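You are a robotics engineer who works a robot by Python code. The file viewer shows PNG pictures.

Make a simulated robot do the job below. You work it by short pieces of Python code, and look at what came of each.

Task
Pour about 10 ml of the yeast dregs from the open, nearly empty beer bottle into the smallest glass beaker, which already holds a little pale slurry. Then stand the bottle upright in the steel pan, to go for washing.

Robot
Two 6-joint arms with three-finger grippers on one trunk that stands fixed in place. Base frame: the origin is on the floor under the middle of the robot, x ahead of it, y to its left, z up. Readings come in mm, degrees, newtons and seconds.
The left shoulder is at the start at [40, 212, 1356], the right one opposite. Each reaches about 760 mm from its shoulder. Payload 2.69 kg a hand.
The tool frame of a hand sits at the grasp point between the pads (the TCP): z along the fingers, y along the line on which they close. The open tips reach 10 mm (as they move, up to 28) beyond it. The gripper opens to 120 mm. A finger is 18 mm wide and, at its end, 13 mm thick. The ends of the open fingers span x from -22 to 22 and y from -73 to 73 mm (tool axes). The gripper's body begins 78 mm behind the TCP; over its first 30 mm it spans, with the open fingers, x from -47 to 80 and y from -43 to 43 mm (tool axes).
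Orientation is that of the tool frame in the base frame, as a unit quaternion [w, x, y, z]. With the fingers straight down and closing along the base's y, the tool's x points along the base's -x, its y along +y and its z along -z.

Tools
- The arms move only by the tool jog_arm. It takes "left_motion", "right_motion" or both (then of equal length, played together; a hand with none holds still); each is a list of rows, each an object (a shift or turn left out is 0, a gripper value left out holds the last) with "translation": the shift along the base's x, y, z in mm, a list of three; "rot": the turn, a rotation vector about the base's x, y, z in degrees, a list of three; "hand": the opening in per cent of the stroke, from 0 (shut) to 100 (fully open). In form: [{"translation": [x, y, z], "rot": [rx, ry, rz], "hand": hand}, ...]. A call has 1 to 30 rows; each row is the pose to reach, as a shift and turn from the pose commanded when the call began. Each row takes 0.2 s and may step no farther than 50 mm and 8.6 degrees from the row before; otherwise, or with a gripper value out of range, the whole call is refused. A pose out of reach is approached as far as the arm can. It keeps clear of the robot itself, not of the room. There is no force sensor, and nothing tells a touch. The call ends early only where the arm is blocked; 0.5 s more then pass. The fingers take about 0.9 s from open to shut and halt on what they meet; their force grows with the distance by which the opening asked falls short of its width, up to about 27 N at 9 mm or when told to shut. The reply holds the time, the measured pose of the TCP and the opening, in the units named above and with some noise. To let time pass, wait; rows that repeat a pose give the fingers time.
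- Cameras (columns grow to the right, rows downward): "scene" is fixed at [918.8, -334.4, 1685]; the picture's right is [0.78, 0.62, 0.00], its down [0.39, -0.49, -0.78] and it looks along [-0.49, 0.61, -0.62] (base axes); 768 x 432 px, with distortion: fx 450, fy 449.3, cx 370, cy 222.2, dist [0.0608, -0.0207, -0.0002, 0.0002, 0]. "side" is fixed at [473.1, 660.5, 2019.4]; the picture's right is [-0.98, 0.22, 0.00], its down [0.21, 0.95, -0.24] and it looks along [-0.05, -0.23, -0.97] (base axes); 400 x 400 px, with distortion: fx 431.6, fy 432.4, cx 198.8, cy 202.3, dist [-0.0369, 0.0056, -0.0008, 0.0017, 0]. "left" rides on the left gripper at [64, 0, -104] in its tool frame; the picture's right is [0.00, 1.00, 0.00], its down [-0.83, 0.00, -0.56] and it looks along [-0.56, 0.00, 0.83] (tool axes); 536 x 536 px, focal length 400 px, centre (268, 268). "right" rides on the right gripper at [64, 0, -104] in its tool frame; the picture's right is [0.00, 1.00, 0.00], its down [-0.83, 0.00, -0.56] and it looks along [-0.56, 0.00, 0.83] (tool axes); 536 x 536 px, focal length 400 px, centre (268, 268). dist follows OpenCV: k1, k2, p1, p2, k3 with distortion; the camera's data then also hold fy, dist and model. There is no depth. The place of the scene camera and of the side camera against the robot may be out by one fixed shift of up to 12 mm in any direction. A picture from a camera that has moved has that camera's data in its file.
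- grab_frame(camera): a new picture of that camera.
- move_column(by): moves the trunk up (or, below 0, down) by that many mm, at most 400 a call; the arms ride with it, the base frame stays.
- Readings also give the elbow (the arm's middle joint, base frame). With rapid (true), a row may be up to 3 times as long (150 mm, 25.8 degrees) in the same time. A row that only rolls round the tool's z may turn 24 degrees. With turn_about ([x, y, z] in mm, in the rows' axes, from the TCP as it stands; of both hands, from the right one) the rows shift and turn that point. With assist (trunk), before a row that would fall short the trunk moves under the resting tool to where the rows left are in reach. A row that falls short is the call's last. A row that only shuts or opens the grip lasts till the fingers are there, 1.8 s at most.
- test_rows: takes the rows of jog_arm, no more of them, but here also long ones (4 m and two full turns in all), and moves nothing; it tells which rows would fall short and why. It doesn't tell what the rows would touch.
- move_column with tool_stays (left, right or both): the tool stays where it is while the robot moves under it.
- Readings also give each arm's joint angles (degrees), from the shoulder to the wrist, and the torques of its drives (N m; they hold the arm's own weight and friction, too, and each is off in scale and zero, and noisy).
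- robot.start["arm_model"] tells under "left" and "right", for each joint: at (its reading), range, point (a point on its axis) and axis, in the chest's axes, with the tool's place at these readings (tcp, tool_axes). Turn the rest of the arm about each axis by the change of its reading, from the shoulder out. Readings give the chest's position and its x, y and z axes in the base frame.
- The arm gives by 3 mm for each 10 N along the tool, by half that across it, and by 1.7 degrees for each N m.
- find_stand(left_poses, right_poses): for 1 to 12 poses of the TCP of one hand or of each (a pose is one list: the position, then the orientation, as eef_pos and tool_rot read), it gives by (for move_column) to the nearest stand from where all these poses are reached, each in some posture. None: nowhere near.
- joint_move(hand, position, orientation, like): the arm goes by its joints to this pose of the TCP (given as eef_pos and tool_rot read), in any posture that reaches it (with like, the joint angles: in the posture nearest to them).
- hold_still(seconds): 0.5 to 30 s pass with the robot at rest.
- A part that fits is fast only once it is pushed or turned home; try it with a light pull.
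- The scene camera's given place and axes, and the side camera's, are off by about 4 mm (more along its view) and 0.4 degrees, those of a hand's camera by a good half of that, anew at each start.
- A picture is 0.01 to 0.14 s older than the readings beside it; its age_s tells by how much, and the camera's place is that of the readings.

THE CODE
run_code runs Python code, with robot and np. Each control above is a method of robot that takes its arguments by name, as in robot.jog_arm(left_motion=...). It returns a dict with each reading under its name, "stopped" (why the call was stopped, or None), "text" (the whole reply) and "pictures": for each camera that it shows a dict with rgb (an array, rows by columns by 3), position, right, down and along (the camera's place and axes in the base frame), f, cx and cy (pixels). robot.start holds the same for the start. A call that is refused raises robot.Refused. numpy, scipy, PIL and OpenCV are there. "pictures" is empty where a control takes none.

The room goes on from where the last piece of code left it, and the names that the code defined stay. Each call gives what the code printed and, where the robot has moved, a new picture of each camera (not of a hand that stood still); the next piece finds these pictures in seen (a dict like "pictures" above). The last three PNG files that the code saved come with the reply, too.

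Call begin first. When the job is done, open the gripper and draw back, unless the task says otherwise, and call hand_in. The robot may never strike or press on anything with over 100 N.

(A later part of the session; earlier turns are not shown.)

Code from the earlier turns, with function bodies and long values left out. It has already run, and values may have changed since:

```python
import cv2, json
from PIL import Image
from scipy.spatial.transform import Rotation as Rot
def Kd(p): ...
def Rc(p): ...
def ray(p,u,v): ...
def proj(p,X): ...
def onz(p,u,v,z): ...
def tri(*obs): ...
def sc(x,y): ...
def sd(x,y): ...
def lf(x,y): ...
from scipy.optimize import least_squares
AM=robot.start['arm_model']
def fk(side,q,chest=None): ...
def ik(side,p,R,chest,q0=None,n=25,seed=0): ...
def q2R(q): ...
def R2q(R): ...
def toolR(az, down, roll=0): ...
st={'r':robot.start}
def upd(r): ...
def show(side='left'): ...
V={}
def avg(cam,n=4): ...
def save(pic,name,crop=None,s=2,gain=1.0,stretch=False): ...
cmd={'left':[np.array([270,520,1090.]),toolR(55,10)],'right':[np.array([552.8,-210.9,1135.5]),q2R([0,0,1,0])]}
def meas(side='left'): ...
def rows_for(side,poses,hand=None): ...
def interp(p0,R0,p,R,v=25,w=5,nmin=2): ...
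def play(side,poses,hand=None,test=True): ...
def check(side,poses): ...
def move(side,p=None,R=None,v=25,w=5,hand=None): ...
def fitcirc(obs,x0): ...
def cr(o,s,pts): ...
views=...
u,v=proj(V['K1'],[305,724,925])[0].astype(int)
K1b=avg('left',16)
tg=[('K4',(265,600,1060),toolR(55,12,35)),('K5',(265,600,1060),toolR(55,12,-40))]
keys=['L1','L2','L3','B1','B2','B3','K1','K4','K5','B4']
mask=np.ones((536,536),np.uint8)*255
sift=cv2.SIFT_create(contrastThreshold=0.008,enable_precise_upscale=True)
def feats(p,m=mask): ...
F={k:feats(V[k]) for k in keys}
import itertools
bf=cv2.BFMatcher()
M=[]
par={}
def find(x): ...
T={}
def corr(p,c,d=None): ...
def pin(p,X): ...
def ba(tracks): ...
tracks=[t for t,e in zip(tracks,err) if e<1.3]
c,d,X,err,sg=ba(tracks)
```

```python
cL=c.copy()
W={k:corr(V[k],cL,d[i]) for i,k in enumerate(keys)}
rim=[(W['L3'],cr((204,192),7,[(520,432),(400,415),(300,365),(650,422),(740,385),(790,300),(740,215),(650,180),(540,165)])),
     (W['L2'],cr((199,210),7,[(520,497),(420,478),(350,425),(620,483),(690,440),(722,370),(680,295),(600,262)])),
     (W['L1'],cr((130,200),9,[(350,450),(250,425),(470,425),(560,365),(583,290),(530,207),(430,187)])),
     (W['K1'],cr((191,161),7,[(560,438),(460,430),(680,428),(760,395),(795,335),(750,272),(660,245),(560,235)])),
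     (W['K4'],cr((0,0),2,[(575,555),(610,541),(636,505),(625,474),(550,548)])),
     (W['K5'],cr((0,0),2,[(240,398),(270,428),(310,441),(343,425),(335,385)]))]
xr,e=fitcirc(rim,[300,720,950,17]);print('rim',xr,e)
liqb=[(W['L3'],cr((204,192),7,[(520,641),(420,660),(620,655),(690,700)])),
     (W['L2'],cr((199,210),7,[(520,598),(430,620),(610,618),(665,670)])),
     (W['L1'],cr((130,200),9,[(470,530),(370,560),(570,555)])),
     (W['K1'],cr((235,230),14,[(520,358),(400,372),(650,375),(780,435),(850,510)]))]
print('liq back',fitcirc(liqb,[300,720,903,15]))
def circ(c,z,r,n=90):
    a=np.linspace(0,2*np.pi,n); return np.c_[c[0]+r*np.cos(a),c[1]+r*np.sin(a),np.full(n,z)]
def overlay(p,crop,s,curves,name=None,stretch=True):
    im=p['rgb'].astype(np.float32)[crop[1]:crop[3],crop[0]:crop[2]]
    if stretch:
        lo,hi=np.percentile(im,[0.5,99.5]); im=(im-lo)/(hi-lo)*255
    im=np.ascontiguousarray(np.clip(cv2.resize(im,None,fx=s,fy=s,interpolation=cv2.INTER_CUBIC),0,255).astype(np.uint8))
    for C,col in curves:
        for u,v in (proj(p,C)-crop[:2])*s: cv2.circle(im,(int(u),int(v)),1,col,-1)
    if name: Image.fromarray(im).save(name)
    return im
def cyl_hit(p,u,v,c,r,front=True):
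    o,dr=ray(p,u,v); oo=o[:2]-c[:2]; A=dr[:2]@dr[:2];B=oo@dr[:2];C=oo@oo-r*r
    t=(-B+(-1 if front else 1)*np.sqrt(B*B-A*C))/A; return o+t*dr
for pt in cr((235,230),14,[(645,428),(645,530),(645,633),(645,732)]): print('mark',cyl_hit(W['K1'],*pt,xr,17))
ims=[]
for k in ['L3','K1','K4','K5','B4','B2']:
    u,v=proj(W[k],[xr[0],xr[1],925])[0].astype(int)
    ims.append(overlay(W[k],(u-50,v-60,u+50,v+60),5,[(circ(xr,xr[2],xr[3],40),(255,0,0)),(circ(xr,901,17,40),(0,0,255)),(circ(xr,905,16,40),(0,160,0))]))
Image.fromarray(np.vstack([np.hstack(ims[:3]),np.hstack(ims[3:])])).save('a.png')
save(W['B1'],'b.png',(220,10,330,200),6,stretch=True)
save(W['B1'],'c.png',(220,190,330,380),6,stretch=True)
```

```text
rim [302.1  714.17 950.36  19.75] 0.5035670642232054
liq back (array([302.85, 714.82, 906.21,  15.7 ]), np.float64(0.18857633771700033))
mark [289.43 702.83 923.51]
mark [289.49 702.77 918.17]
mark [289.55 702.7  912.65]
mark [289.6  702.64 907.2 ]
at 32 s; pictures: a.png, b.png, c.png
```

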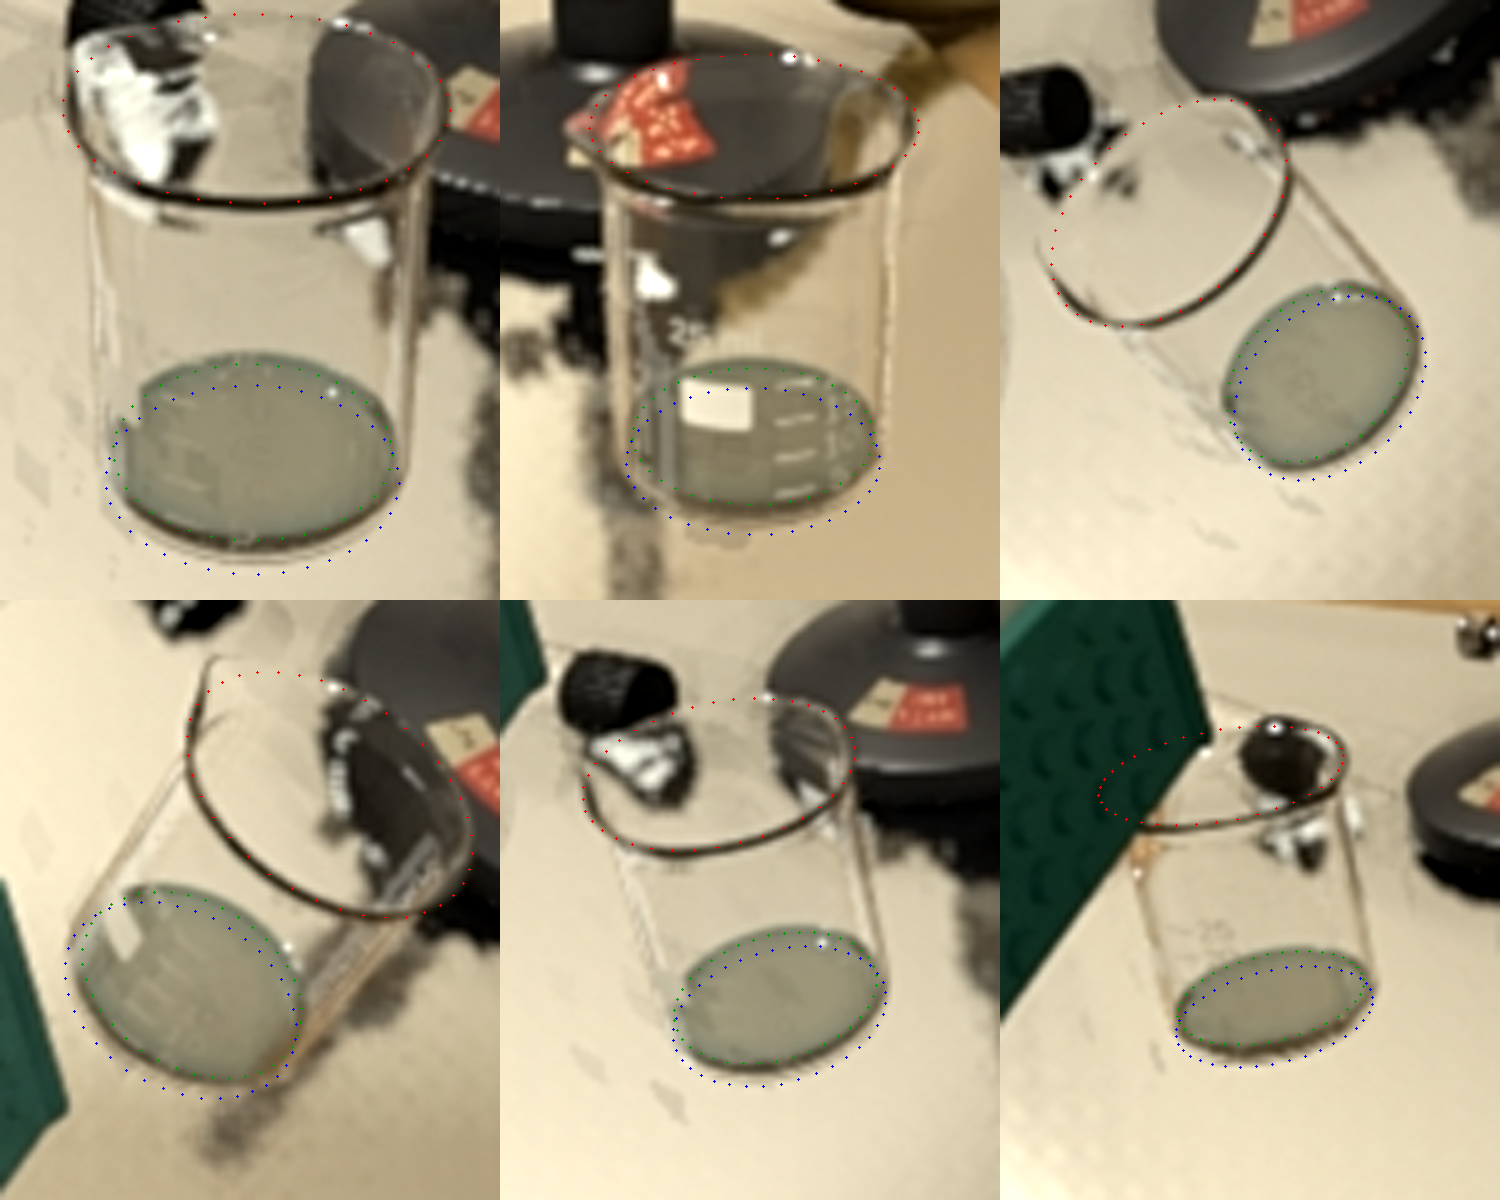

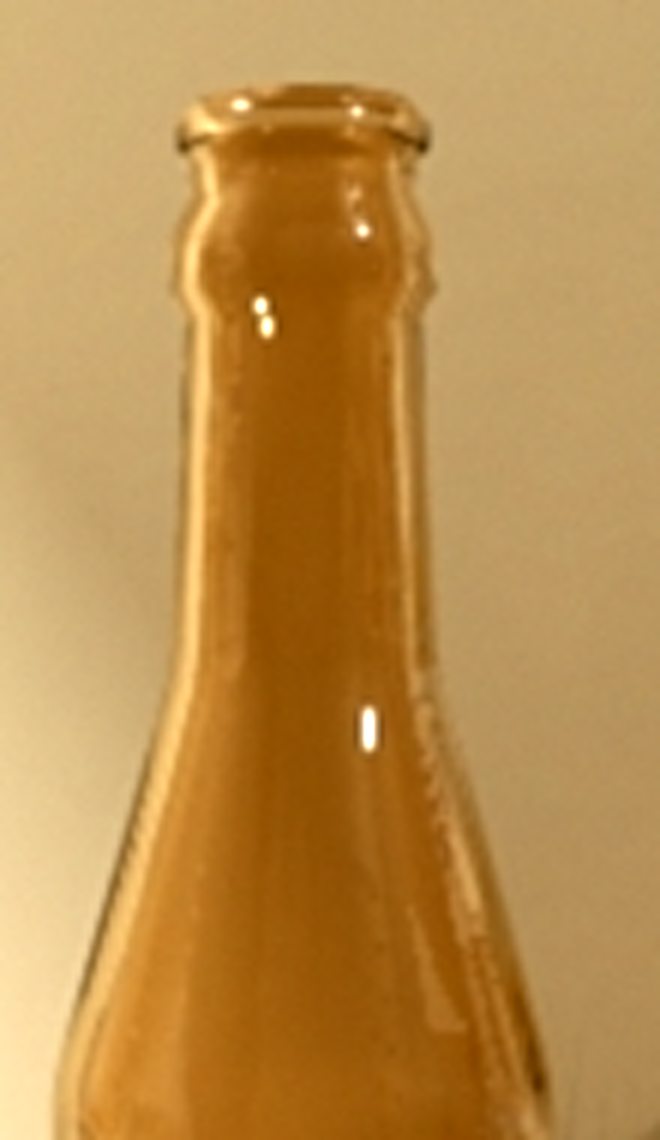

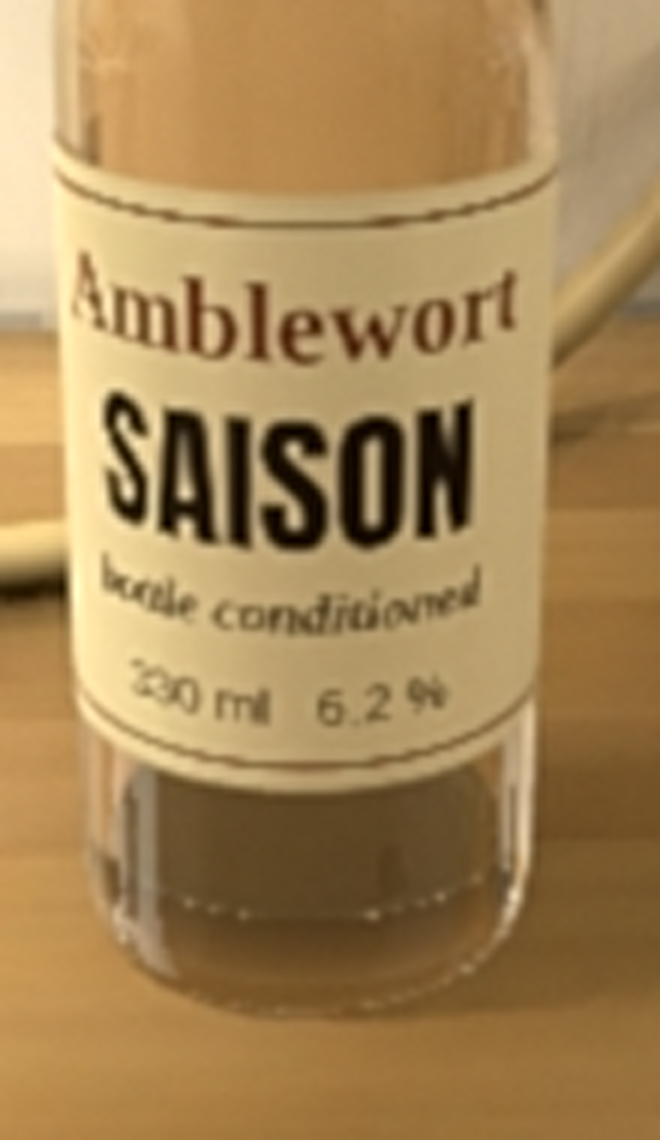

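```python
BK=np.array([302.1,714.2,950.4])
def axdist(p,u,v,c):
    o,dr=ray(p,u,v); t=(c[:2]-o[:2])@dr[:2]/(dr[:2]@dr[:2]); X=o+t*dr
    n=np.array([dr[1],-dr[0]]);n/=np.linalg.norm(n); return (X[:2]-c[:2])@n, X[2]
pairs=[(W['B1'],cr((220,10),6,[(177,140),(431,140)])),(W['B1'],cr((220,190),6,[(52,150),(560,150)])),(W['B1'],cr((220,190),6,[(77,690),(537,690)])),
(W['B2'],cr((0,0),2,[(530,62),(612,62)])),(W['B2'],cr((0,0),2,[(487,420),(647,420)])),(W['B2'],cr((0,0),2,[(493,590),(638,590)])),
(W['B3'],cr((0,0),2,[(514,58),(596,58)])),(W['B3'],cr((0,0),2,[(472,420),(635,420)])),(W['B3'],cr((0,0),2,[(479,590),(627,590)]))]
r=least_squares(lambda c:[axdist(p,*a,c)[0]+axdist(p,*b,c)[0] for p,(a,b) in pairs],[436,620]); BT=r.x; print(BT,r.fun/2)
for p,(a,b) in pairs: print(np.array([axdist(p,*a,BT),axdist(p,*b,BT)]).ravel())
print('profile')
for a,b in [((200,100),(410,100)),((192,175),(416,175)),((171,280),(437,280)),((184,330),(425,330)),((183,450),(431,450)),((175,650),(437,650)),((135,800),(480,800)),((90,950),(522,950)),((62,1060),(548,1060)),((53,1130),(555,1130))]:
    a,b=cr((220,10),6,[a,b]); A=axdist(W['B1'],*a,BT);B=axdist(W['B1'],*b,BT); print(round((B[0]-A[0])/2,1),round(A[1],1))
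for nm,pt,rr in [('liq',(310,920),27.5),('bottom',(310,1015),28),('label low',(310,793),30.3),('label top',(310,195),30.3)]:
    print(nm,cyl_hit(W['B1'],*cr((220,190),6,[pt])[0],BT,rr))
print('top',cyl_hit(W['B1'],*cr((220,10),6,[(305,86)])[0],BT,11,False))
print('flame tip',tri((W['B2'],279/2,93/2),(W['B3'],44/2,58/2),(W['B1'],72.5,45)))
print('burner top',tri((W['B2'],303/2,290/2),(W['B3'],110/2,333/2),(W['K4'],486/2,166/2),(W['K5'],560/2,146/2)))
```

```text
[435.3 620.4] [ 0.03  0.01  0.01 -0.18 -0.07  0.22 -0.13 -0.04  0.14]
[ -13.18 1123.03   13.24 1122.88]
[ -30.91 1007.71   30.93 1007.52]
[-30.66 934.26  30.68 934.17]
[ -13.28 1123.86   12.92 1123.66]
[ -30.73 1005.42   30.59 1005.9 ]
[-30.55 930.39  31.   931.53]
[ -13.01 1123.56   12.76 1123.41]
[ -30.86 1005.9    30.79 1006.05]
[-30.89 931.89  31.18 932.41]
profile
10.9 1126.6
11.7 1119.9
14.1 1110.1
12.9 1105.4
13.5 1093.7
14.6 1073.4
19.7 1057.4
25.2 1040.8
28.8 1028.2
30.1 1019.9
liq [415.07 601.77 914.19]
bottom [414.68 601.45 900.23]
label low [412.99 599.89 934.16]
label top [ 413.05  599.82 1009.6 ]
top [ 443.59  627.63 1129.66]
flame tip (array([ 379.74,  775.34, 1123.54]), array([2.65, 1.29, 1.38]))
burner top (array([ 379.57,  775.98, 1036.73]), array([0.15, 0.41, 0.16, 0.28]))
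at 32 s; pictures: none, as the robot has not moved
```

```python
PO=np.array([(0,27),(4,30.5),(112,30.5),(120,30.1),(128,28.8),(141,25.2),(157,19.7),(173,14.6),(194,13.5),(205,12.9),(210,14.1),(220,11.7),(224,13.2),(228,11)])
def vret(th,wall=3,rm=8.7,floor=5):
    h=np.arange(floor,228,0.25); r=np.interp(h,PO[:,0],PO[:,1])-wall
    r=np.where(h>194,np.interp(h,[194,228],[13.5-wall,rm]),r)
    t=np.radians(th); x=(228-h)*np.cos(t)/np.sin(t)-rm   # liquid where radial-up coordinate < x
    k=np.clip(x/r,-1,1); A=r*r*(np.pi-np.arccos(k)+k*np.sqrt(1-k*k)); return A.sum()*0.25/1000
print([(t,round(vret(t),1)) for t in [90,94,96,97,98,99,100,101,102,103,104]])
G=20; HG=95; LM=228-HG
def bottleR(phi,th,psi,g=G):
    f,t,s,g=np.radians([phi,th,psi,g])
    a=np.array([np.cos(f)*np.sin(t),np.sin(f)*np.sin(t),np.cos(t)])
    b0=np.array([np.sin(f),-np.cos(f),0]); dn=np.array([np.cos(f)*np.cos(t),np.sin(f)*np.cos(t),-np.sin(t)])
    b=b0*np.cos(s)+dn*np.sin(s)
    x=a*np.cos(g)+b*np.sin(g); z=b*np.cos(g)-a*np.sin(g)
    return np.c_[x,np.cross(z,x),z],a,dn
qref=np.array([-10,50,0,80,-50,-45,-60.])
for ch in [1355,1300,1250,1200]:
    print('chest',ch)
    for nm,p,R in [('grasp45',(435,620,995),toolR(45,G)),('grasp60',(435,620,995),toolR(60,G)),('pan30',(579,468,998),toolR(30,G)),('pan45',(579,468,998),toolR(45,G))]:
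        q,e=ik('left',np.array(p,float),R,ch,qref); print('  ',nm,q.round(0),round(e,1))
    for phi,psi in [(135,0),(135,30),(120,0),(120,30),(150,15)]:
        R,a,dn=bottleR(phi,101,psi); p=np.array([302,714,980])-LM*a
        q,e=ik('left',p,R,ch,np.array([-30,60,0,80,-70,-60,30.])); pts=fk('left',q,ch)[2]; print('   pour',phi,psi,q.round(0),round(e,1),'wrist',pts[5].round(0),'elbow',pts[3].round(0))
```

```text
[(90, np.float64(100.6)), (94, np.float64(29.0)), (96, np.float64(8.8)), (97, np.float64(4.2)), (98, np.float64(1.5)), (99, np.float64(0.2)), (100, np.float64(0.0)), (101, np.float64(0.0)), (102, np.float64(0.0)), (103, np.float64(0.0)), (104, np.float64(0.0))]
chest 1355
   grasp45 [ -0.  43.   0.  74. -28. -34. -99.] 0.0
   grasp60 [  9.  35.   0.  71. -35. -49. -98.] 0.0
   pan30 [  22.   21.    0.   64.  -29.  -27. -127.] 0.0
   pan45 [  28.   14.    0.   57.  -51.  -40. -109.] 0.0
   pour 135 0 [  -6.   42.    0.   50. -136.  -38.  108.] 0.0 wrist [196. 528. 991.] elbow [  45.  410. 1137.]
   pour 135 30 [ -21.   62.    0.   72. -121.   -6.  122.] 0.0 wrist [ 201.  561. 1093.] elbow [  16.  471. 1217.]
   pour 120 0 [  -9.   46.    0.   43. -158.  -51.  132.] 0.0 wrist [151. 561. 991.] elbow [  34.  422. 1148.]
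   pour 120 30 [ -29.   66.    0.   67. -164.  -24.  165.] 1.9 wrist [ 164.  590. 1094.] elbow [   6.  481. 1238.]
   pour 150 15 [ -6.  46.   0.  65. -73. -21.  55.] 0.0 wrist [ 242.  518. 1044.] elbow [  48.  425. 1151.]
chest 1300
   grasp45 [  -4.   51.    0.   86.  -16.  -43. -102.] 0.0
   grasp60 [   7.   41.    0.   83.  -25.  -59. -105.] 0.0
   pan30 [  21.   24.    0.   77.  -17.  -38. -138.] 0.0
   pan45 [  27.   16.    0.   71.  -39.  -49. -123.] 0.0
   pour 135 0 [ -18.   52.    0.   70. -107.  -34.   88.] 0.0 wrist [196. 528. 991.] elbow [  11.  444. 1120.]
   pour 135 30 [-47.  86.   0.  83. -70. -25. 100.] 0.0 wrist [ 201.  561. 1093.] elbow [  45.  505. 1267.]
   pour 120 0 [ -26.   56.    0.   65. -133.  -43.  119.] 0.0 wrist [151. 561. 991.] elbow [  -4.  457. 1142.]
   pour 120 30 [ -60.   90.    0.   74. -107.  -40.  136.] 7.5 wrist [ 166.  597. 1084.] elbow [  54.  506. 1276.]
   pour 150 15 [-14.  57.   0.  79. -46. -28.  39.] 0.0 wrist [ 242.  518. 1044.] elbow [  29.  457. 1137.]
chest 1250
   grasp45 [  -7.   60.    0.   95.   -8.  -50. -101.] 0.0
   grasp60 [   7.   47.    0.   92.  -17.  -67. -109.] 0.0
   pan30 [  23.   27.    0.   86.  -11.  -48. -143.] 0.0
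   pan45 [  29.   18.    0.   80.  -32.  -57. -131.] 0.0
   pour 135 0 [-29.  64.   0.  83. -83. -39.  76.] 0.0 wrist [196. 528. 991.] elbow [   3.  477. 1126.]
   pour 135 30 [-48.  90.   0.  81. -73. -28. 107.] 32.6 wrist [ 214.  570. 1057.] elbow [  59.  506. 1230.]
   pour 120 0 [ -42.   71.    0.   79. -105.  -49.  105.] 0.0 wrist [151. 561. 991.] elbow [  -2.  491. 1163.]
   pour 120 30 [ -56.   90.    0.   67. -120.  -45.  151.] 37.6 wrist [ 173.  626. 1055.] elbow [  56.  506. 1227.]
   pour 150 15 [-23.  70.   0.  89. -35. -37.  41.] 0.0 wrist [ 242.  518. 1044.] elbow [  27.  488. 1146.]
chest 1200
   grasp45 [-10.  72.   0. 101.   0. -56. -96.] 0.0
   grasp60 [   9.   53.    0.   98.  -10.  -74. -112.] 0.0
   pan30 [  26.   29.    0.   92.   -6.  -57. -147.] 0.0
   pan45 [  32.   19.    0.   87.  -28.  -65. -138.] 0.0
   pour 135 0 [-54.  90.   0.  91. -60. -63.  82.] 4.9 wrist [198. 527. 985.] elbow [  57.  506. 1178.]
   pour 135 30 [-42.  90.   0.  76. -86. -24. 120.] 63.0 wrist [ 230.  589. 1032.] elbow [  61.  506. 1182.]
   pour 120 0 [-63.  90.   0.  82. -83. -70. 104.] 17.1 wrist [157. 567. 968.] elbow [  53.  506. 1175.]
   pour 120 30 [ -47.   90.    0.   56. -141.  -51.  172.] 61.9 wrist [ 183.  663. 1047.] elbow [  60.  506. 1180.]
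   pour 150 15 [-38.  90.   0.  95. -28. -50.  59.] 10.1 wrist [ 250.  514. 1034.] elbow [  62.  506. 1183.]
at 32 s; pictures: none, as the robot has not moved
```

```python
CAMR=np.array([[0,1,0],[-0.83,0,-0.56],[-0.56,0,0.83]]);CAMR=CAMR/np.linalg.norm(CAMR,axis=1)[:,None]
def campic(p,R):
    M=CAMR@R.T; return {'position':p+R@np.array([64,0,-104.]),'right':M[0],'down':M[1],'along':M[2],'f':400.5,'cx':268,'cy':268}
for ch in [1355,1280,1220]:
  for zc in [1000,1060]:
    idx=[0,1,3,4,5,6]; lo=np.array([AM['right']['range'][i][0] for i in idx])+4;hi=np.array([AM['right']['range'][i][1] for i in idx])-4
    def res(x):
        q=np.zeros(7);q[idx]=x; p,R,pts=fk('right',q,ch); cp=campic(p,R); dv=np.array([302,714,920])-cp['position']; dd=np.linalg.norm(dv)
        want=np.array([0,-0.25,1]);want=want/np.linalg.norm(want)
        return np.r_[dd/100,(Rc(cp)@dv/dd-want)*20,(cp['position'][2]-zc)/10,R[2,1]*3]
    best=[]
    for s in range(8):
        r=least_squares(res,np.random.default_rng(s).uniform(lo,hi),bounds=(lo,hi),max_nfev=80); best.append((r.cost,r.x))
    best.sort(key=lambda t:t[0])
    for cst,x in best[:2]:
        q=np.zeros(7);q[idx]=x; p,R,pts=fk('right',q,ch)
        print(ch,zc,round(cst,1),q.round(0),'tcp',p.round(0),'z',R[:,2],'x',R[:,0],'cam',campic(p,R)['position'].round(0),'elb',pts[3].round(0),'wr',pts[5].round(0))
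```

```text
1355 1000 21.6 [  26.  -19.    0.    7.  -85.   81. -149.] tcp [290. 178. 960.] z [0.02 0.98 0.21] x [-0.   -0.21  0.98] cam [ 288.   63. 1000.] elb [ 186. -116. 1117.] wr [286. -38. 913.]
1355 1000 24.5 [  57.  -19.    0.    6.   58.  -73. -110.] tcp [ 433.  156. 1011.] z [-0.21  0.88 -0.43] x [ 0.1  -0.41 -0.91] cam [461.  38. 997.] elb [ 289. -116. 1229.] wr [ 479.  -38. 1105.]
1355 1060 22.0 [  39.  -19.    0.    6.  -91.   80. -134.] tcp [ 357.  180. 1008.] z [-0.1   0.99  0.13] x [ 0.01 -0.13  0.99] cam [ 368.   69. 1059.] elb [ 237. -116. 1158.] wr [379. -38. 980.]
1355 1060 22.0 [  39.  -19.    0.    6.  -91.   80. -134.] tcp [ 357.  180. 1008.] z [-0.1   0.99  0.13] x [ 0.01 -0.13  0.99] cam [ 368.   69. 1059.] elb [ 237. -116. 1158.] wr [379. -38. 980.]
1280 1000 21.9 [  40.  -19.    0.    6.  -87.   84. -134.] tcp [362. 176. 959.] z [-0.11  0.97  0.21] x [ 0.02 -0.21  0.98] cam [375.  62. 999.] elb [ 241. -116. 1087.] wr [386. -38. 912.]
1280 1000 21.9 [  40.  -19.    0.    6.  -87.   84. -134.] tcp [362. 176. 959.] z [-0.11  0.97  0.21] x [ 0.02 -0.21  0.98] cam [375.  62. 999.] elb [ 241. -116. 1087.] wr [386. -38. 912.]
1280 1060 22.7 [ 51. -19.   0.   6.  88. -84.  58.] tcp [ 405.  177. 1008.] z [-0.19  0.97  0.13] x [ 0.02 -0.13  0.99] cam [ 426.   67. 1058.] elb [ 272. -116. 1126.] wr [446. -38. 980.]
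1280 1060 22.7 [  51.  -19.    0.    6.  -92.   84. -122.] tcp [ 405.  177. 1008.] z [-0.19  0.97  0.13] x [ 0.02 -0.13  0.99] cam [ 426.   67. 1058.] elb [ 272. -116. 1126.] wr [446. -38. 980.]
1220 1000 22.4 [ 49. -19.   0.   6.  93. -87.  56.] tcp [401. 174. 959.] z [-0.18  0.96  0.22] x [ 0.04 -0.21  0.98] cam [422.  60. 999.] elb [ 269. -116. 1061.] wr [440. -38. 911.]
1220 1000 22.4 [  49.  -19.    0.    6.  -87.   87. -124.] tcp [401. 174. 959.] z [-0.18  0.96  0.22] x [ 0.04 -0.21  0.98] cam [422.  60. 999.] elb [ 269. -116. 1061.] wr [440. -38. 911.]
1220 1060 23.2 [ 59. -19.   0.   6.  89. -87.  66.] tcp [ 433.  174. 1009.] z [-0.23  0.96  0.13] x [ 0.03 -0.13  0.99] cam [ 459.   66. 1058.] elb [ 292. -116. 1100.] wr [484. -38. 980.]
1220 1060 23.2 [  59.  -19.    0.    6.  -91.   87. -114.] tcp [ 433.  174. 1009.] z [-0.23  0.96  0.13] x [ 0.03 -0.13  0.99] cam [ 459.   66. 1058.] elb [ 292. -116. 1100.] wr [485. -38. 980.]
at 32 s; pictures: none, as the robot has not moved
```

```python
move('left',(330,450,1080),toolR(30,5))
tg=[('P1',(440,420,1080),toolR(20,12)),('P2',(500,380,1080),toolR(45,25))]
for k,p,R in tg:
    t=check('left',interp(*cmd['left'],np.array(p,float),R)); print(t)
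    if t.startswith('every'):
        move('left',p,R); robot.hold_still(seconds=0.5); show(); V[k]=avg('left'); W[k]=corr(V[k],cL)
save(V['P1'],'a.png',None,2,gain=1.3)
save(V['P2'],'b.png',None,2,gain=1.3)
```

```text
every row is in reach
t 36.0 left [ 439.8  420.6 1079.9] z [0.92, 0.333, -0.208] x [0.196, 0.07, 0.978] grip 120.2 q [-16.4, 39.3, 0.0, 116.2, -27.8, -39.5, -112.3] chest [0.2, 0.5, 1355.6]
every row is in reach
t 38.7 left [ 500.2  379.5 1078.8] z [0.641, 0.638, -0.426] x [0.301, 0.302, 0.905] grip 120.2 q [14.0, 5.9, 0.0, 105.6, -37.8, -70.8, -137.8] chest [0.3, 0.4, 1355.6]
at 39 s; pictures: scene, left, side, a.png, b.png
```

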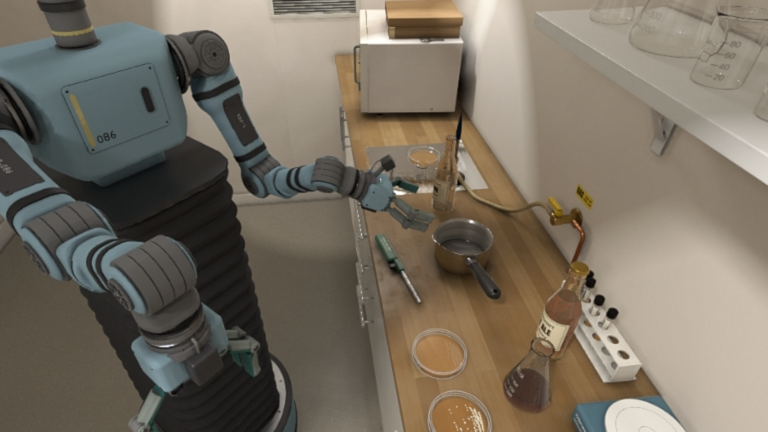

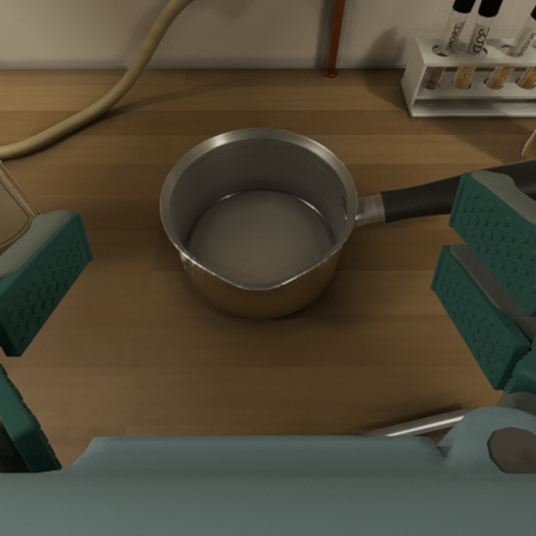

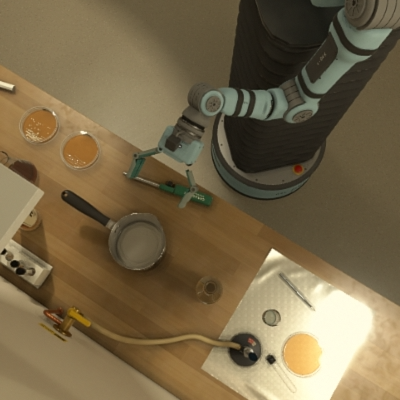

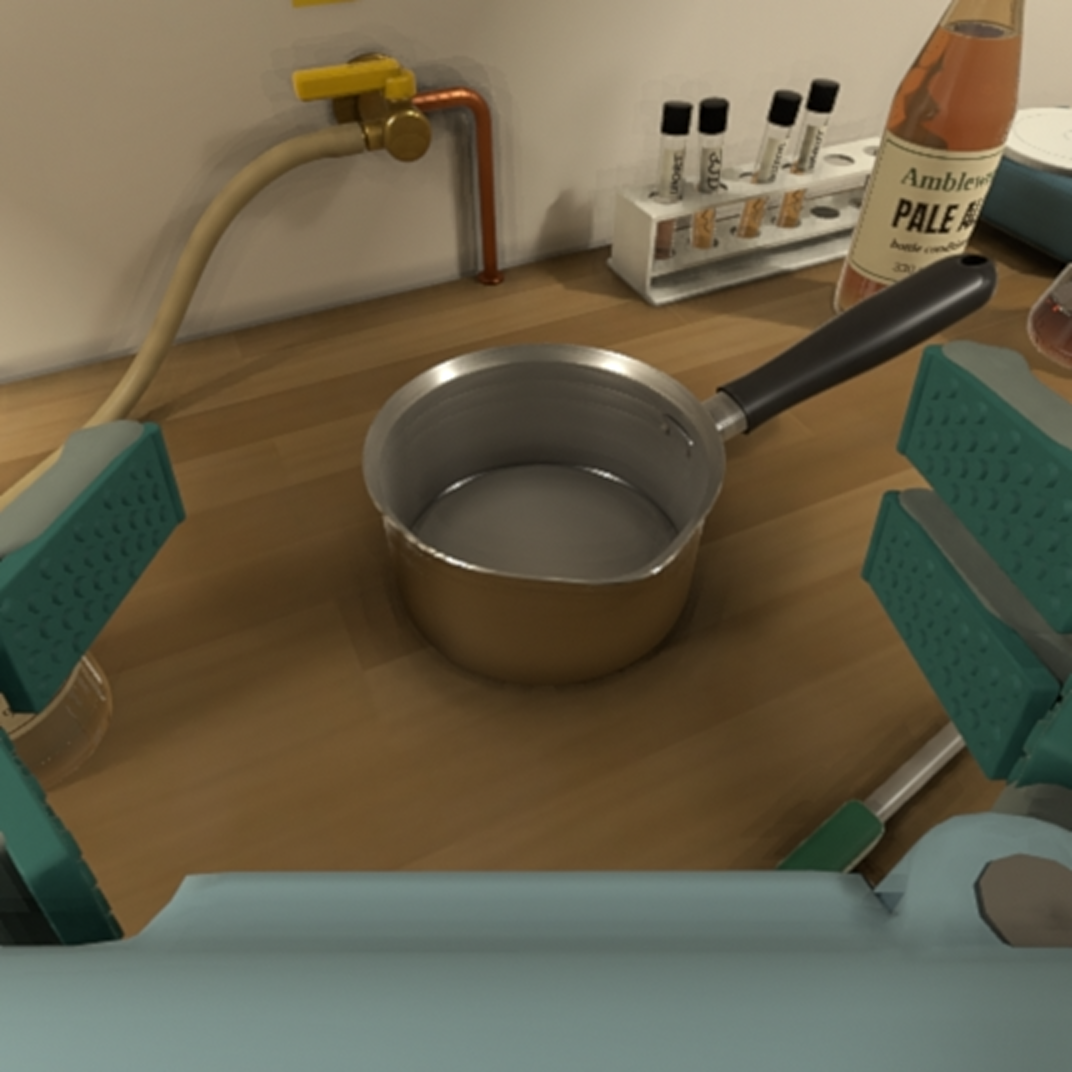

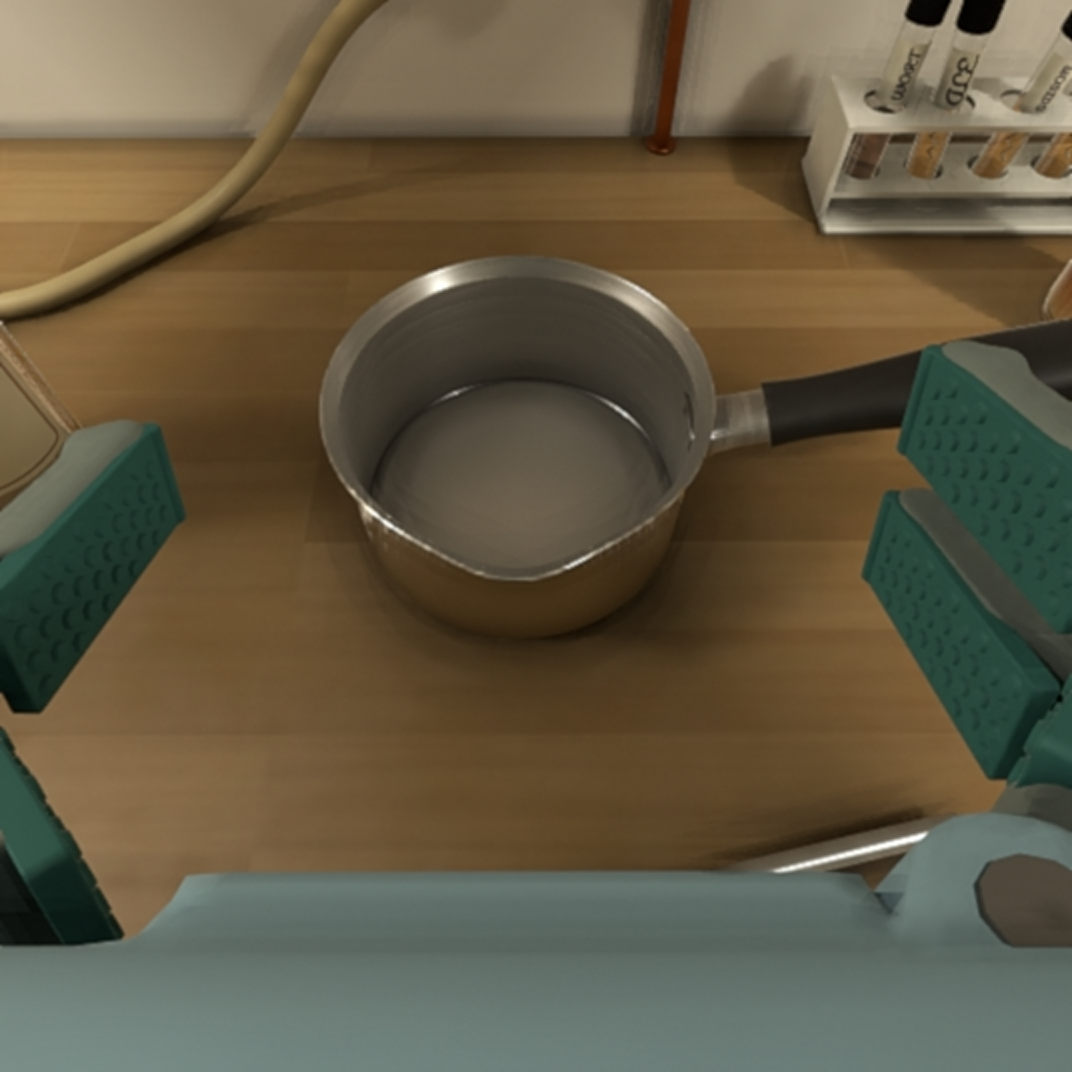

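```python
pr=[(W['P1'],cr((0,0),2,[(545,343),(440,363),(380,412),(364,462),(385,513),(460,566),(650,367),(710,415),(725,465),(707,515)])),
    (W['P2'],cr((0,0),2,[(520,255),(410,281),(345,338),(320,410),(350,492),(630,280),(695,340),(716,410),(690,482)]))]
PAN,e=fitcirc(pr,[579,468,967,68]);print(PAN,e)
pf=[(W['P1'],cr((0,0),2,[(545,463),(460,483),(420,520),(610,476),(670,520)])),
    (W['P2'],cr((0,0),2,[(525,379),(450,395),(385,455),(610,402),(660,460)]))]
print(fitcirc(pf,[579,468,903,58]))
print('handle',tri((W['P1'],720/2,390/2),(W['P2'],763/2,384/2)))
move('left',(330,450,1080),toolR(35,10))
for ch in [1355,1290]:
  for p,az,dn in [((350,205,1000),95,8),((330,205,980),93,5),((380,205,1020),98,10)]:
    R=toolR(az,dn); cp=campic(np.array(p,float),R)
    print(ch,p,'cam',cp['position'].round(0),proj(cp,[[302,714,905],[302,714,916],[302,714,990]]).round(1).tolist())
    for s in ik('right',np.array(p,float),R,ch,n=12): print('   ',s.round(0))
```

```text
[580.76 467.27 967.13  69.65] 0.6340788246577196
(array([580.42, 466.87, 902.38,  62.81]), np.float64(0.6746603472691428))
handle (array([652.77, 410.54, 956.92]), array([0.66, 0.66]))
1355 (350, 205, 1000) cam [ 358.  111. 1078.] [[265.6, 72.1], [265.5, 63.6], [265.3, 0.4]]
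1355 (330, 205, 980) cam [ 335.  107. 1053.] [[267.1, 78.4], [267.1, 69.9], [267.0, 6.9]]
1355 (380, 205, 1020) cam [ 393.  115. 1101.] [[263.5, 71.9], [263.5, 63.7], [263.0, 1.7]]
1290 (350, 205, 1000) cam [ 358.  111. 1078.] [[265.6, 72.1], [265.5, 63.6], [265.3, 0.4]]
1290 (330, 205, 980) cam [ 335.  107. 1053.] [[267.1, 78.4], [267.1, 69.9], [267.0, 6.9]]
1290 (380, 205, 1020) cam [ 393.  115. 1101.] [[263.5, 71.9], [263.5, 63.7], [263.0, 1.7]]
at 42 s; pictures: scene, left, side
```

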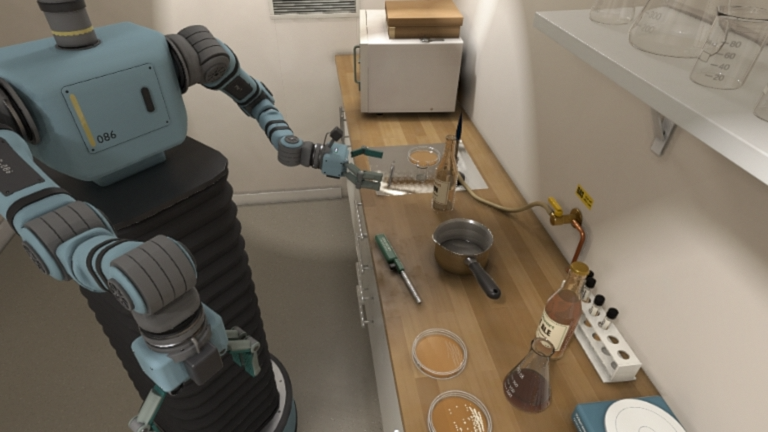

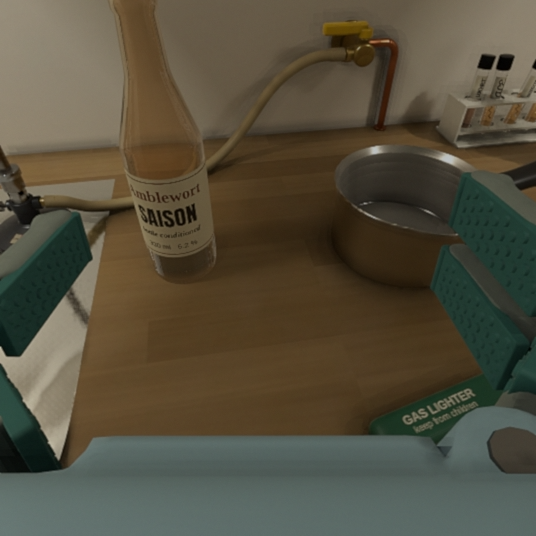

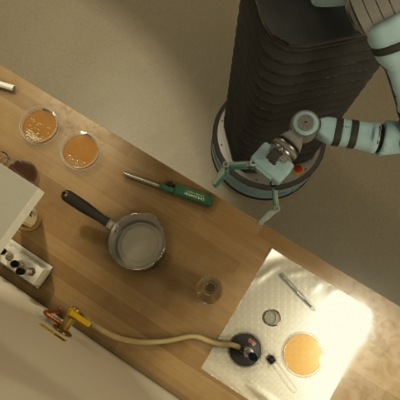

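```python
CH=1300
def wristsolve(j1,j2,j4,R,ch,w0):
    def res(w): return Rot.from_matrix(fk('right',[j1,j2,0,j4,*w],ch)[1]@R.T).as_rotvec()
    w=least_squares(res,w0).x; return np.array([j1,j2,0,j4,*w])
qr0=np.array(st['r']['right_joint angles'])
Rw=toolR(96,3)
for w0 in [(90,-85,45),(-90,85,-135)]:
    q=wristsolve(33,-20,16,Rw,CH,w0); p,R,pts=fk('right',q,CH); cp=campic(p,R)
    print(q.round(0),p,'cam',cp['position'],proj(cp,[[302,714,905],[302,714,916],[302,714,990]]).round(1).tolist(),'elb',pts[3],'wr',pts[5])
    print(np.array([fk('right',qr0+(q-qr0)*t,CH)[0] for t in np.linspace(0,1,9)]).round(0).tolist())
    print(robot.find_stand(right_poses=[[*map(float,p),*R2q(R)]])['text'])
```

```text
[ 33. -20.   0.  16.  78. -74.  52.] [344.95 188.74 907.11] cam [355.46  88.78 976.47] [[277.0, 32.0], [277.1, 22.6], [277.9, -47.7]] elb [ 213.69 -111.29 1084.24] wr [367.97 -30.15 918.65]
[[553.0, -212.0, 1081.0], [540.0, -152.0, 1029.0], [517.0, -90.0, 986.0], [487.0, -30.0, 953.0], [454.0, 26.0, 932.0], [421.0, 77.0, 920.0], [391.0, 122.0, 914.0], [366.0, 159.0, 911.0], [345.0, 189.0, 907.0]]
by: None
[  33.  -20.    0.   16. -102.   74. -128.] [344.89 188.72 907.12] cam [355.39  88.76 976.48] [[277.0, 32.0], [277.1, 22.6], [278.0, -47.6]] elb [ 213.69 -111.29 1084.24] wr [367.98 -30.17 918.65]
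[[553.0, -212.0, 1081.0], [613.0, -233.0, 1037.0], [664.0, -240.0, 1016.0], [702.0, -214.0, 1009.0], [717.0, -147.0, 1002.0], [694.0, -48.0, 983.0], [620.0, 61.0, 952.0], [498.0, 148.0, 922.0], [345.0, 189.0, 907.0]]
by: None
at 42 s; pictures: scene, side
```

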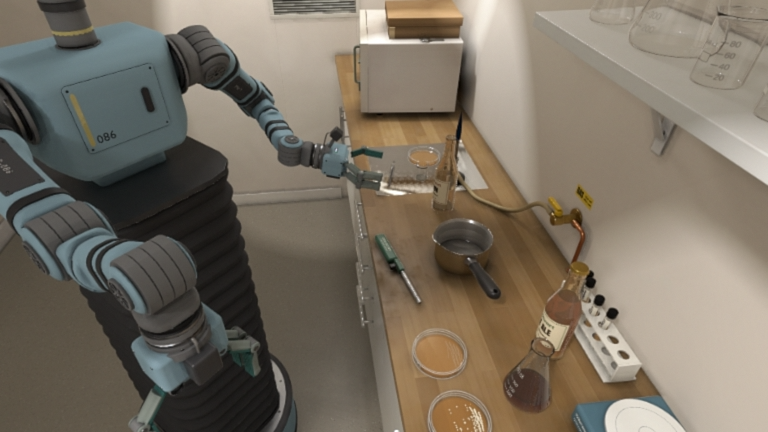

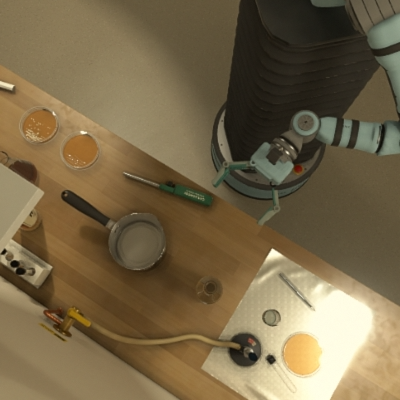

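```python
Rw=toolR(96,-4)
for j1 in [35,45]:
  for j2 in [-18,-14,-10,-5,0]:
    q=wristsolve(j1,j2,20,Rw,CH,(90,-85,45)); p,R,pts=fk('right',q,CH); cp=campic(p,R)
    print(q.round(0),p.round(0),'cam',cp['position'].round(0),proj(cp,[[302,714,905],[302,714,916],[302,714,990]]).round(1).tolist(),robot.find_stand(right_poses=[[*map(float,p),*R2q(R)]])['text'])
```

```text
[ 35. -18.   0.  20.  84. -80.  56.] [373. 170. 953.] cam [ 385.   62. 1009.] [[259.0, 114.4], [258.9, 106.9], [258.3, 52.2]] by: None
[ 35. -14.   0.  20.  85. -84.  56.] [379. 135. 944.] cam [ 390.   27. 1001.] [[258.1, 105.3], [258.0, 98.0], [257.4, 45.1]] by: None
[ 35. -10.   0.  20.  86. -88.  56.] [383.  99. 938.] cam [395.  -9. 995.] [[258.1, 98.1], [258.0, 91.0], [257.5, 40.2]] by: -100.0
[ 35.  -5.   0.  20.  88. -93.  55.] [387.  53. 933.] cam [398. -55. 990.] [[259.4, 91.7], [259.3, 85.0], [258.9, 36.6]] by: -300.0
[ 35.   0.   0.  20.  90. -97.  55.] [388.   7. 932.] cam [ 399. -100.  988.] [[261.8, 87.9], [261.7, 81.4], [261.4, 35.5]] by: -300.0
[ 45. -18.   0.  20.  85. -80.  66.] [ 431.  170. 1020.] cam [ 442.   62. 1077.] [[224.8, 157.0], [224.4, 150.3], [221.8, 101.6]] by: None
[ 45. -14.   0.  20.  86. -84.  66.] [ 438.  135. 1013.] cam [ 449.   27. 1069.] [[224.5, 147.4], [224.1, 140.8], [221.6, 93.7]] by: None
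[ 45. -10.   0.  20.  88. -88.  65.] [ 443.   99. 1007.] cam [ 455.   -9. 1064.] [[225.3, 139.4], [225.0, 133.1], [222.6, 87.6]] by: -300.0
[ 45.  -5.   0.  20.  89. -92.  65.] [ 448.   53. 1003.] cam [ 459.  -55. 1060.] [[227.7, 131.7], [227.4, 125.6], [225.3, 82.1]] by: -300.0
[ 45.   0.   0.  20.  91. -97.  65.] [ 449.    7. 1002.] cam [ 460. -101. 1058.] [[231.4, 126.2], [231.2, 120.4], [229.4, 78.9]] by: -400.0
at 42 s; pictures: scene, side
```

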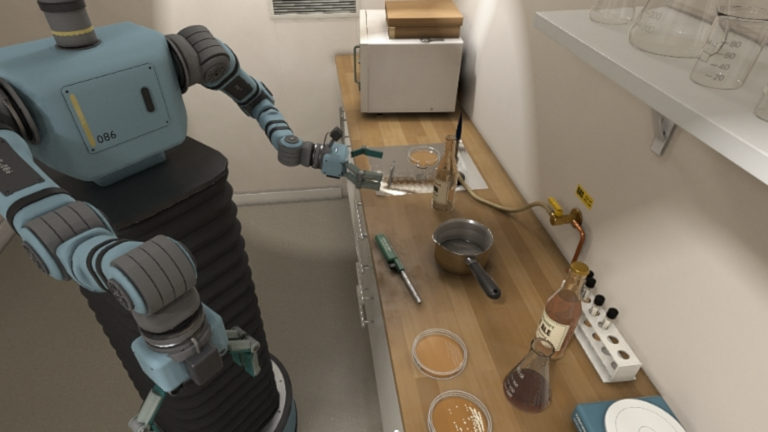

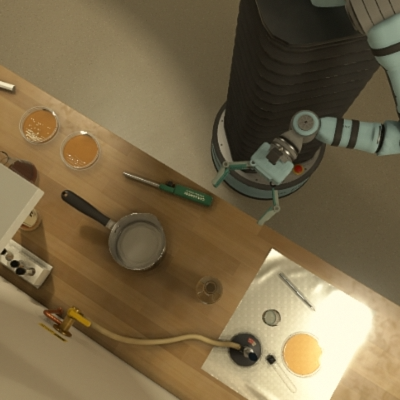

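```python
move('left',(310,480,1110),toolR(40,10))
r=upd(robot.move_column(by=-55)); show(); show('right')
cmd['left'][0]=cmd['left'][0]-[0,0,55]
Rw=toolR(96,-1)
q=wristsolve(35,-10,22,Rw,CH,(90,-85,45)); p,R,pts=fk('right',q,CH); print(q,p)
try:
    r=upd(robot.joint_move(hand='right',position=[float(x) for x in p],orientation=R2q(R),like=[float(x) for x in q])); show('right'); show()
    cmd['right']=[p,R]
    print(check('right',interp(p,R,p+[-15,100,10],R,v=10)))
except robot.Refused as e: print(e)
```

```text
t 44.4 left [ 310.5  480.1 1055.5] z [0.755, 0.632, -0.177] x [0.136, 0.114, 0.984] grip 120.2 q [-44.5, 59.7, 0.0, 133.6, -43.5, -75.9, -76.9] chest [-0.1, 0.4, 1303.2]
t 44.4 right [ 553.7 -212.6 1082.4] z [-0.002, 0.0, -1.0] x [-1.0, 0.0, 0.002] grip 119.9 q [69.9, 0.0, 0.0, 45.3, 0.0, -115.2, 0.0] chest [-0.1, 0.4, 1303.2]
[ 35.   -10.     0.    22.    83.82 -86.34  57.64] [388.85  98.78 933.  ]
t 46.4 right [389.1  98.9 933. ] z [-0.103, 0.995, 0.013] x [-0.0, -0.013, 1.0] grip 119.9 q [36.6, -10.0, 0.0, 18.4, 84.1, -86.0, 55.6] chest [1.0, -0.5, 1302.3]
t 46.4 left [ 309.9  479.4 1054.5] z [0.755, 0.632, -0.177] x [0.136, 0.114, 0.984] grip 120.2 q [-44.6, 59.3, 0.0, 133.4, -43.8, -75.7, -76.9] chest [1.0, -0.5, 1302.3]
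right hand would fall short: row 9, 10, 11, 12, 13, 14, 15, 16 (row 9: the arm would meet the robot's body; short by 6.0 mm and 0.0 degrees; no clear posture reaches the last pose from here; with assist the robot looks for a place from which the rows are in reach)
at 46 s; pictures: scene, right, left, side
```

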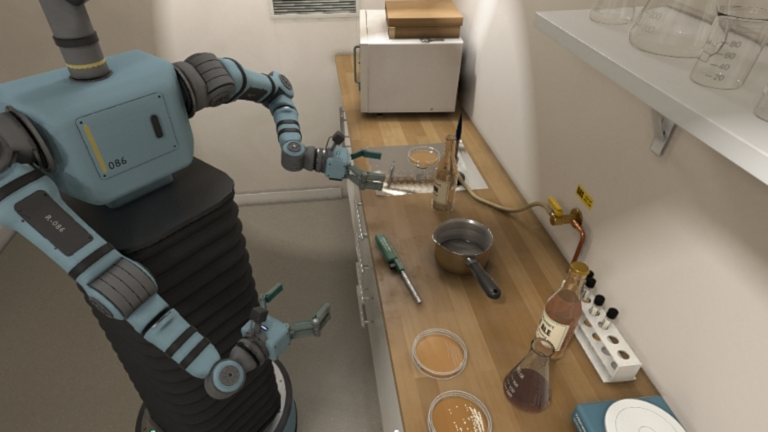

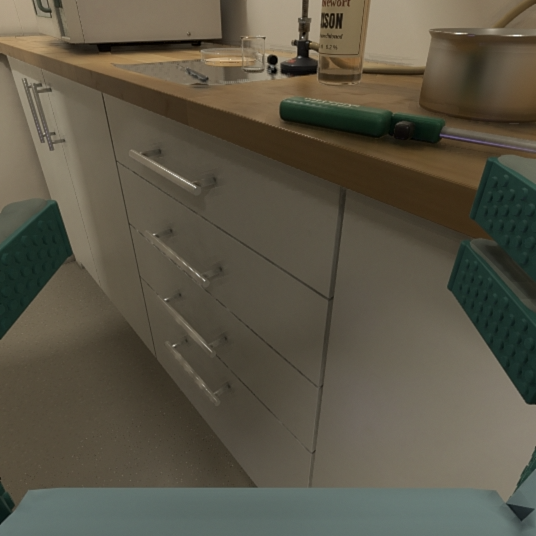

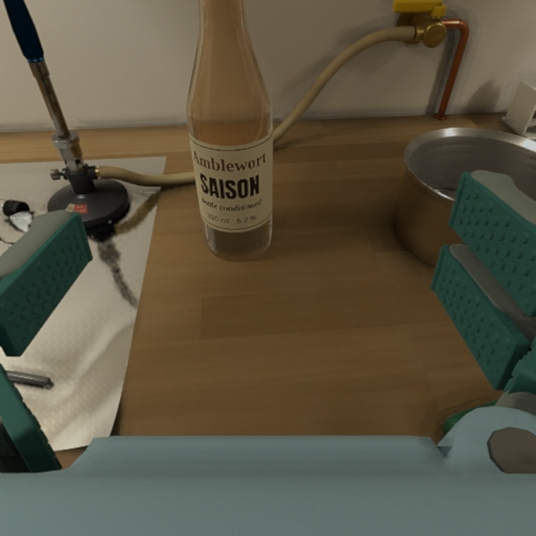

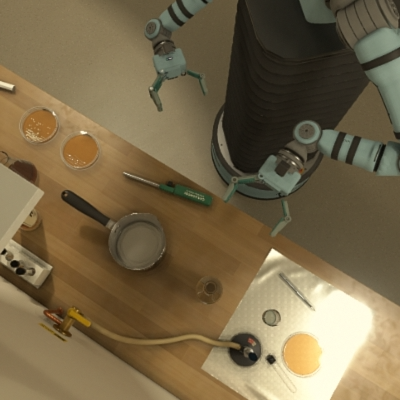

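```python
RA=avg('right',8)
pn=np.array([400,140,955.]); Rn=toolR(97,-1)
print(check('right',interp(*cmd['right'],pn,Rn)))
move('right',pn,Rn); robot.hold_still(seconds=1); show('right')
RB=avg('right',8)
for nm,p in [('a.png',RA),('b.png',RB)]:
    u,v=proj(p,[302,714,925])[0].astype(int); print(u,v)
    overlay(p,(u-40,v-40,u+40,v+35),12,[(circ(BK,950.4,19.75,24),(255,0,0)),(circ(BK,905.3,17.1,24),(0,160,0))],nm)
```

```text
right hand would fall short: row 3 (row 3: the arm is stretched; short by 13.0 mm and 0.0 degrees; no clear posture reaches the last pose from here; with assist the robot looks for a place from which the rows are in reach)
clock: 47.3
left_eef_pos: [309.7, 479.4, 1054.5]
left_tool_rot: [-0.219, 0.721, 0.262, 0.603]
left_grip_width: 120.2
left_joint angles: [-44.7, 59.5, 0.0, 133.5, -43.8, -75.8, -76.8]
left_joint torques: [1.0, 8.19, 0.24, 4.35, -1.76, -0.33, 0.03]
left_elbow: [-46.0, 467.0, 1177.5]
right_eef_pos: [395.6, 128.6, 950.7]
right_tool_rot: [0.53, -0.467, -0.523, -0.476]
right_grip_width: 119.9
right_joint angles: [44.6, -13.2, 0.0, 5.1, 85.3, -82.4, 50.4]
right_joint torques: [14.41, -1.8, -0.3, 2.88, 0.93, -1.38, -0.19]
right_elbow: [261.5, -146.6, 1118.6]
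right hand out of reach, approached as far as the arm can: row 3 (row 3: the arm is stretched; short by 13.0 mm and 0.0 degrees)
right joints allow a turn about the tool's z of: [120.0, -230.0]
trunk travel left (down, up): [-428.0, 69.0]
chest position: [0.8, -0.6, 1302.0]
chest axes: [[1.0, 0.0, 0.0], [0.0, 1.0, -0.0001], [0.0, 0.0001, 1.0]]
Traceback (most recent call last):
  File "code23", line 5, in <module>
    move('right',pn,Rn); robot.hold_still(seconds=1); show('right')
    ~~~~^^^^^^^^^^^^^^^
  File "code7", line 31, in move
    return play(side,interp(*cmd[side],p,R,v,w),hand)
  File "code7", line 24, in play
    print(r['text']); raise RuntimeError('off by %.1f mm %.1f deg'%(e,ea))
                      ^^^^^^^^^^^^^^^^^^^^^^^^^^^^^^^^^^^^^^^^^^^^^^^^^^^^
RuntimeError: off by 13.0 mm 0.7 deg
at 47 s; pictures: scene, right, side
```

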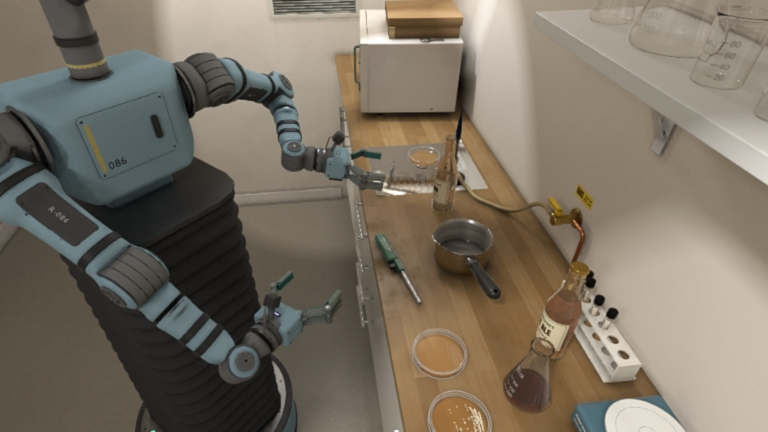

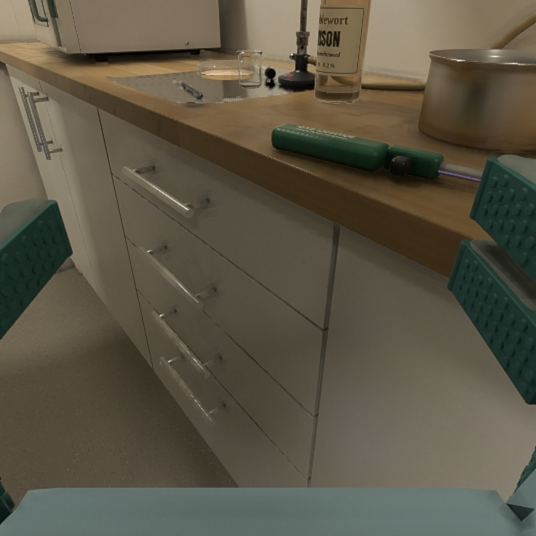

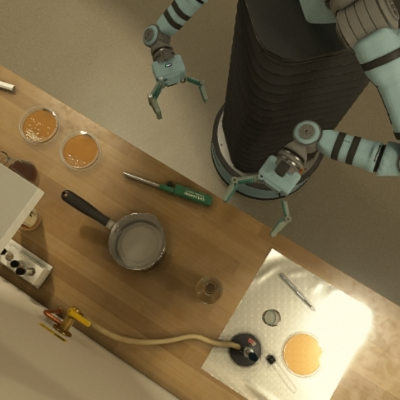

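```python
upd(robot.hold_still(seconds=1)); cmd['right']=list(meas('right')); show('right')
RB=avg('right',8)
for nm,p in [('a.png',RA),('b.png',RB)]:
    u,v=proj(p,[302,714,925])[0].astype(int); print(u,v)
    overlay(p,(u-40,v-40,u+40,v+35),12,[(circ(BK,950.4,19.75,24),(255,0,0)),(circ(BK,905.3,17.1,24),(0,160,0))],nm)
save(RB,'c.png',(300,0,380,110),9,stretch=True)
```

```text
t 48.3 right [395.7 128.9 950.6] z [-0.112, 0.994, 0.014] x [-0.001, -0.014, 1.0] grip 119.9 q [44.6, -13.2, 0.0, 5.1, 85.3, -82.4, 50.4] chest [1.0, -0.4, 1302.0]
253 60
250 74
at 48 s; pictures: scene, side, a.png, b.png, c.png
```

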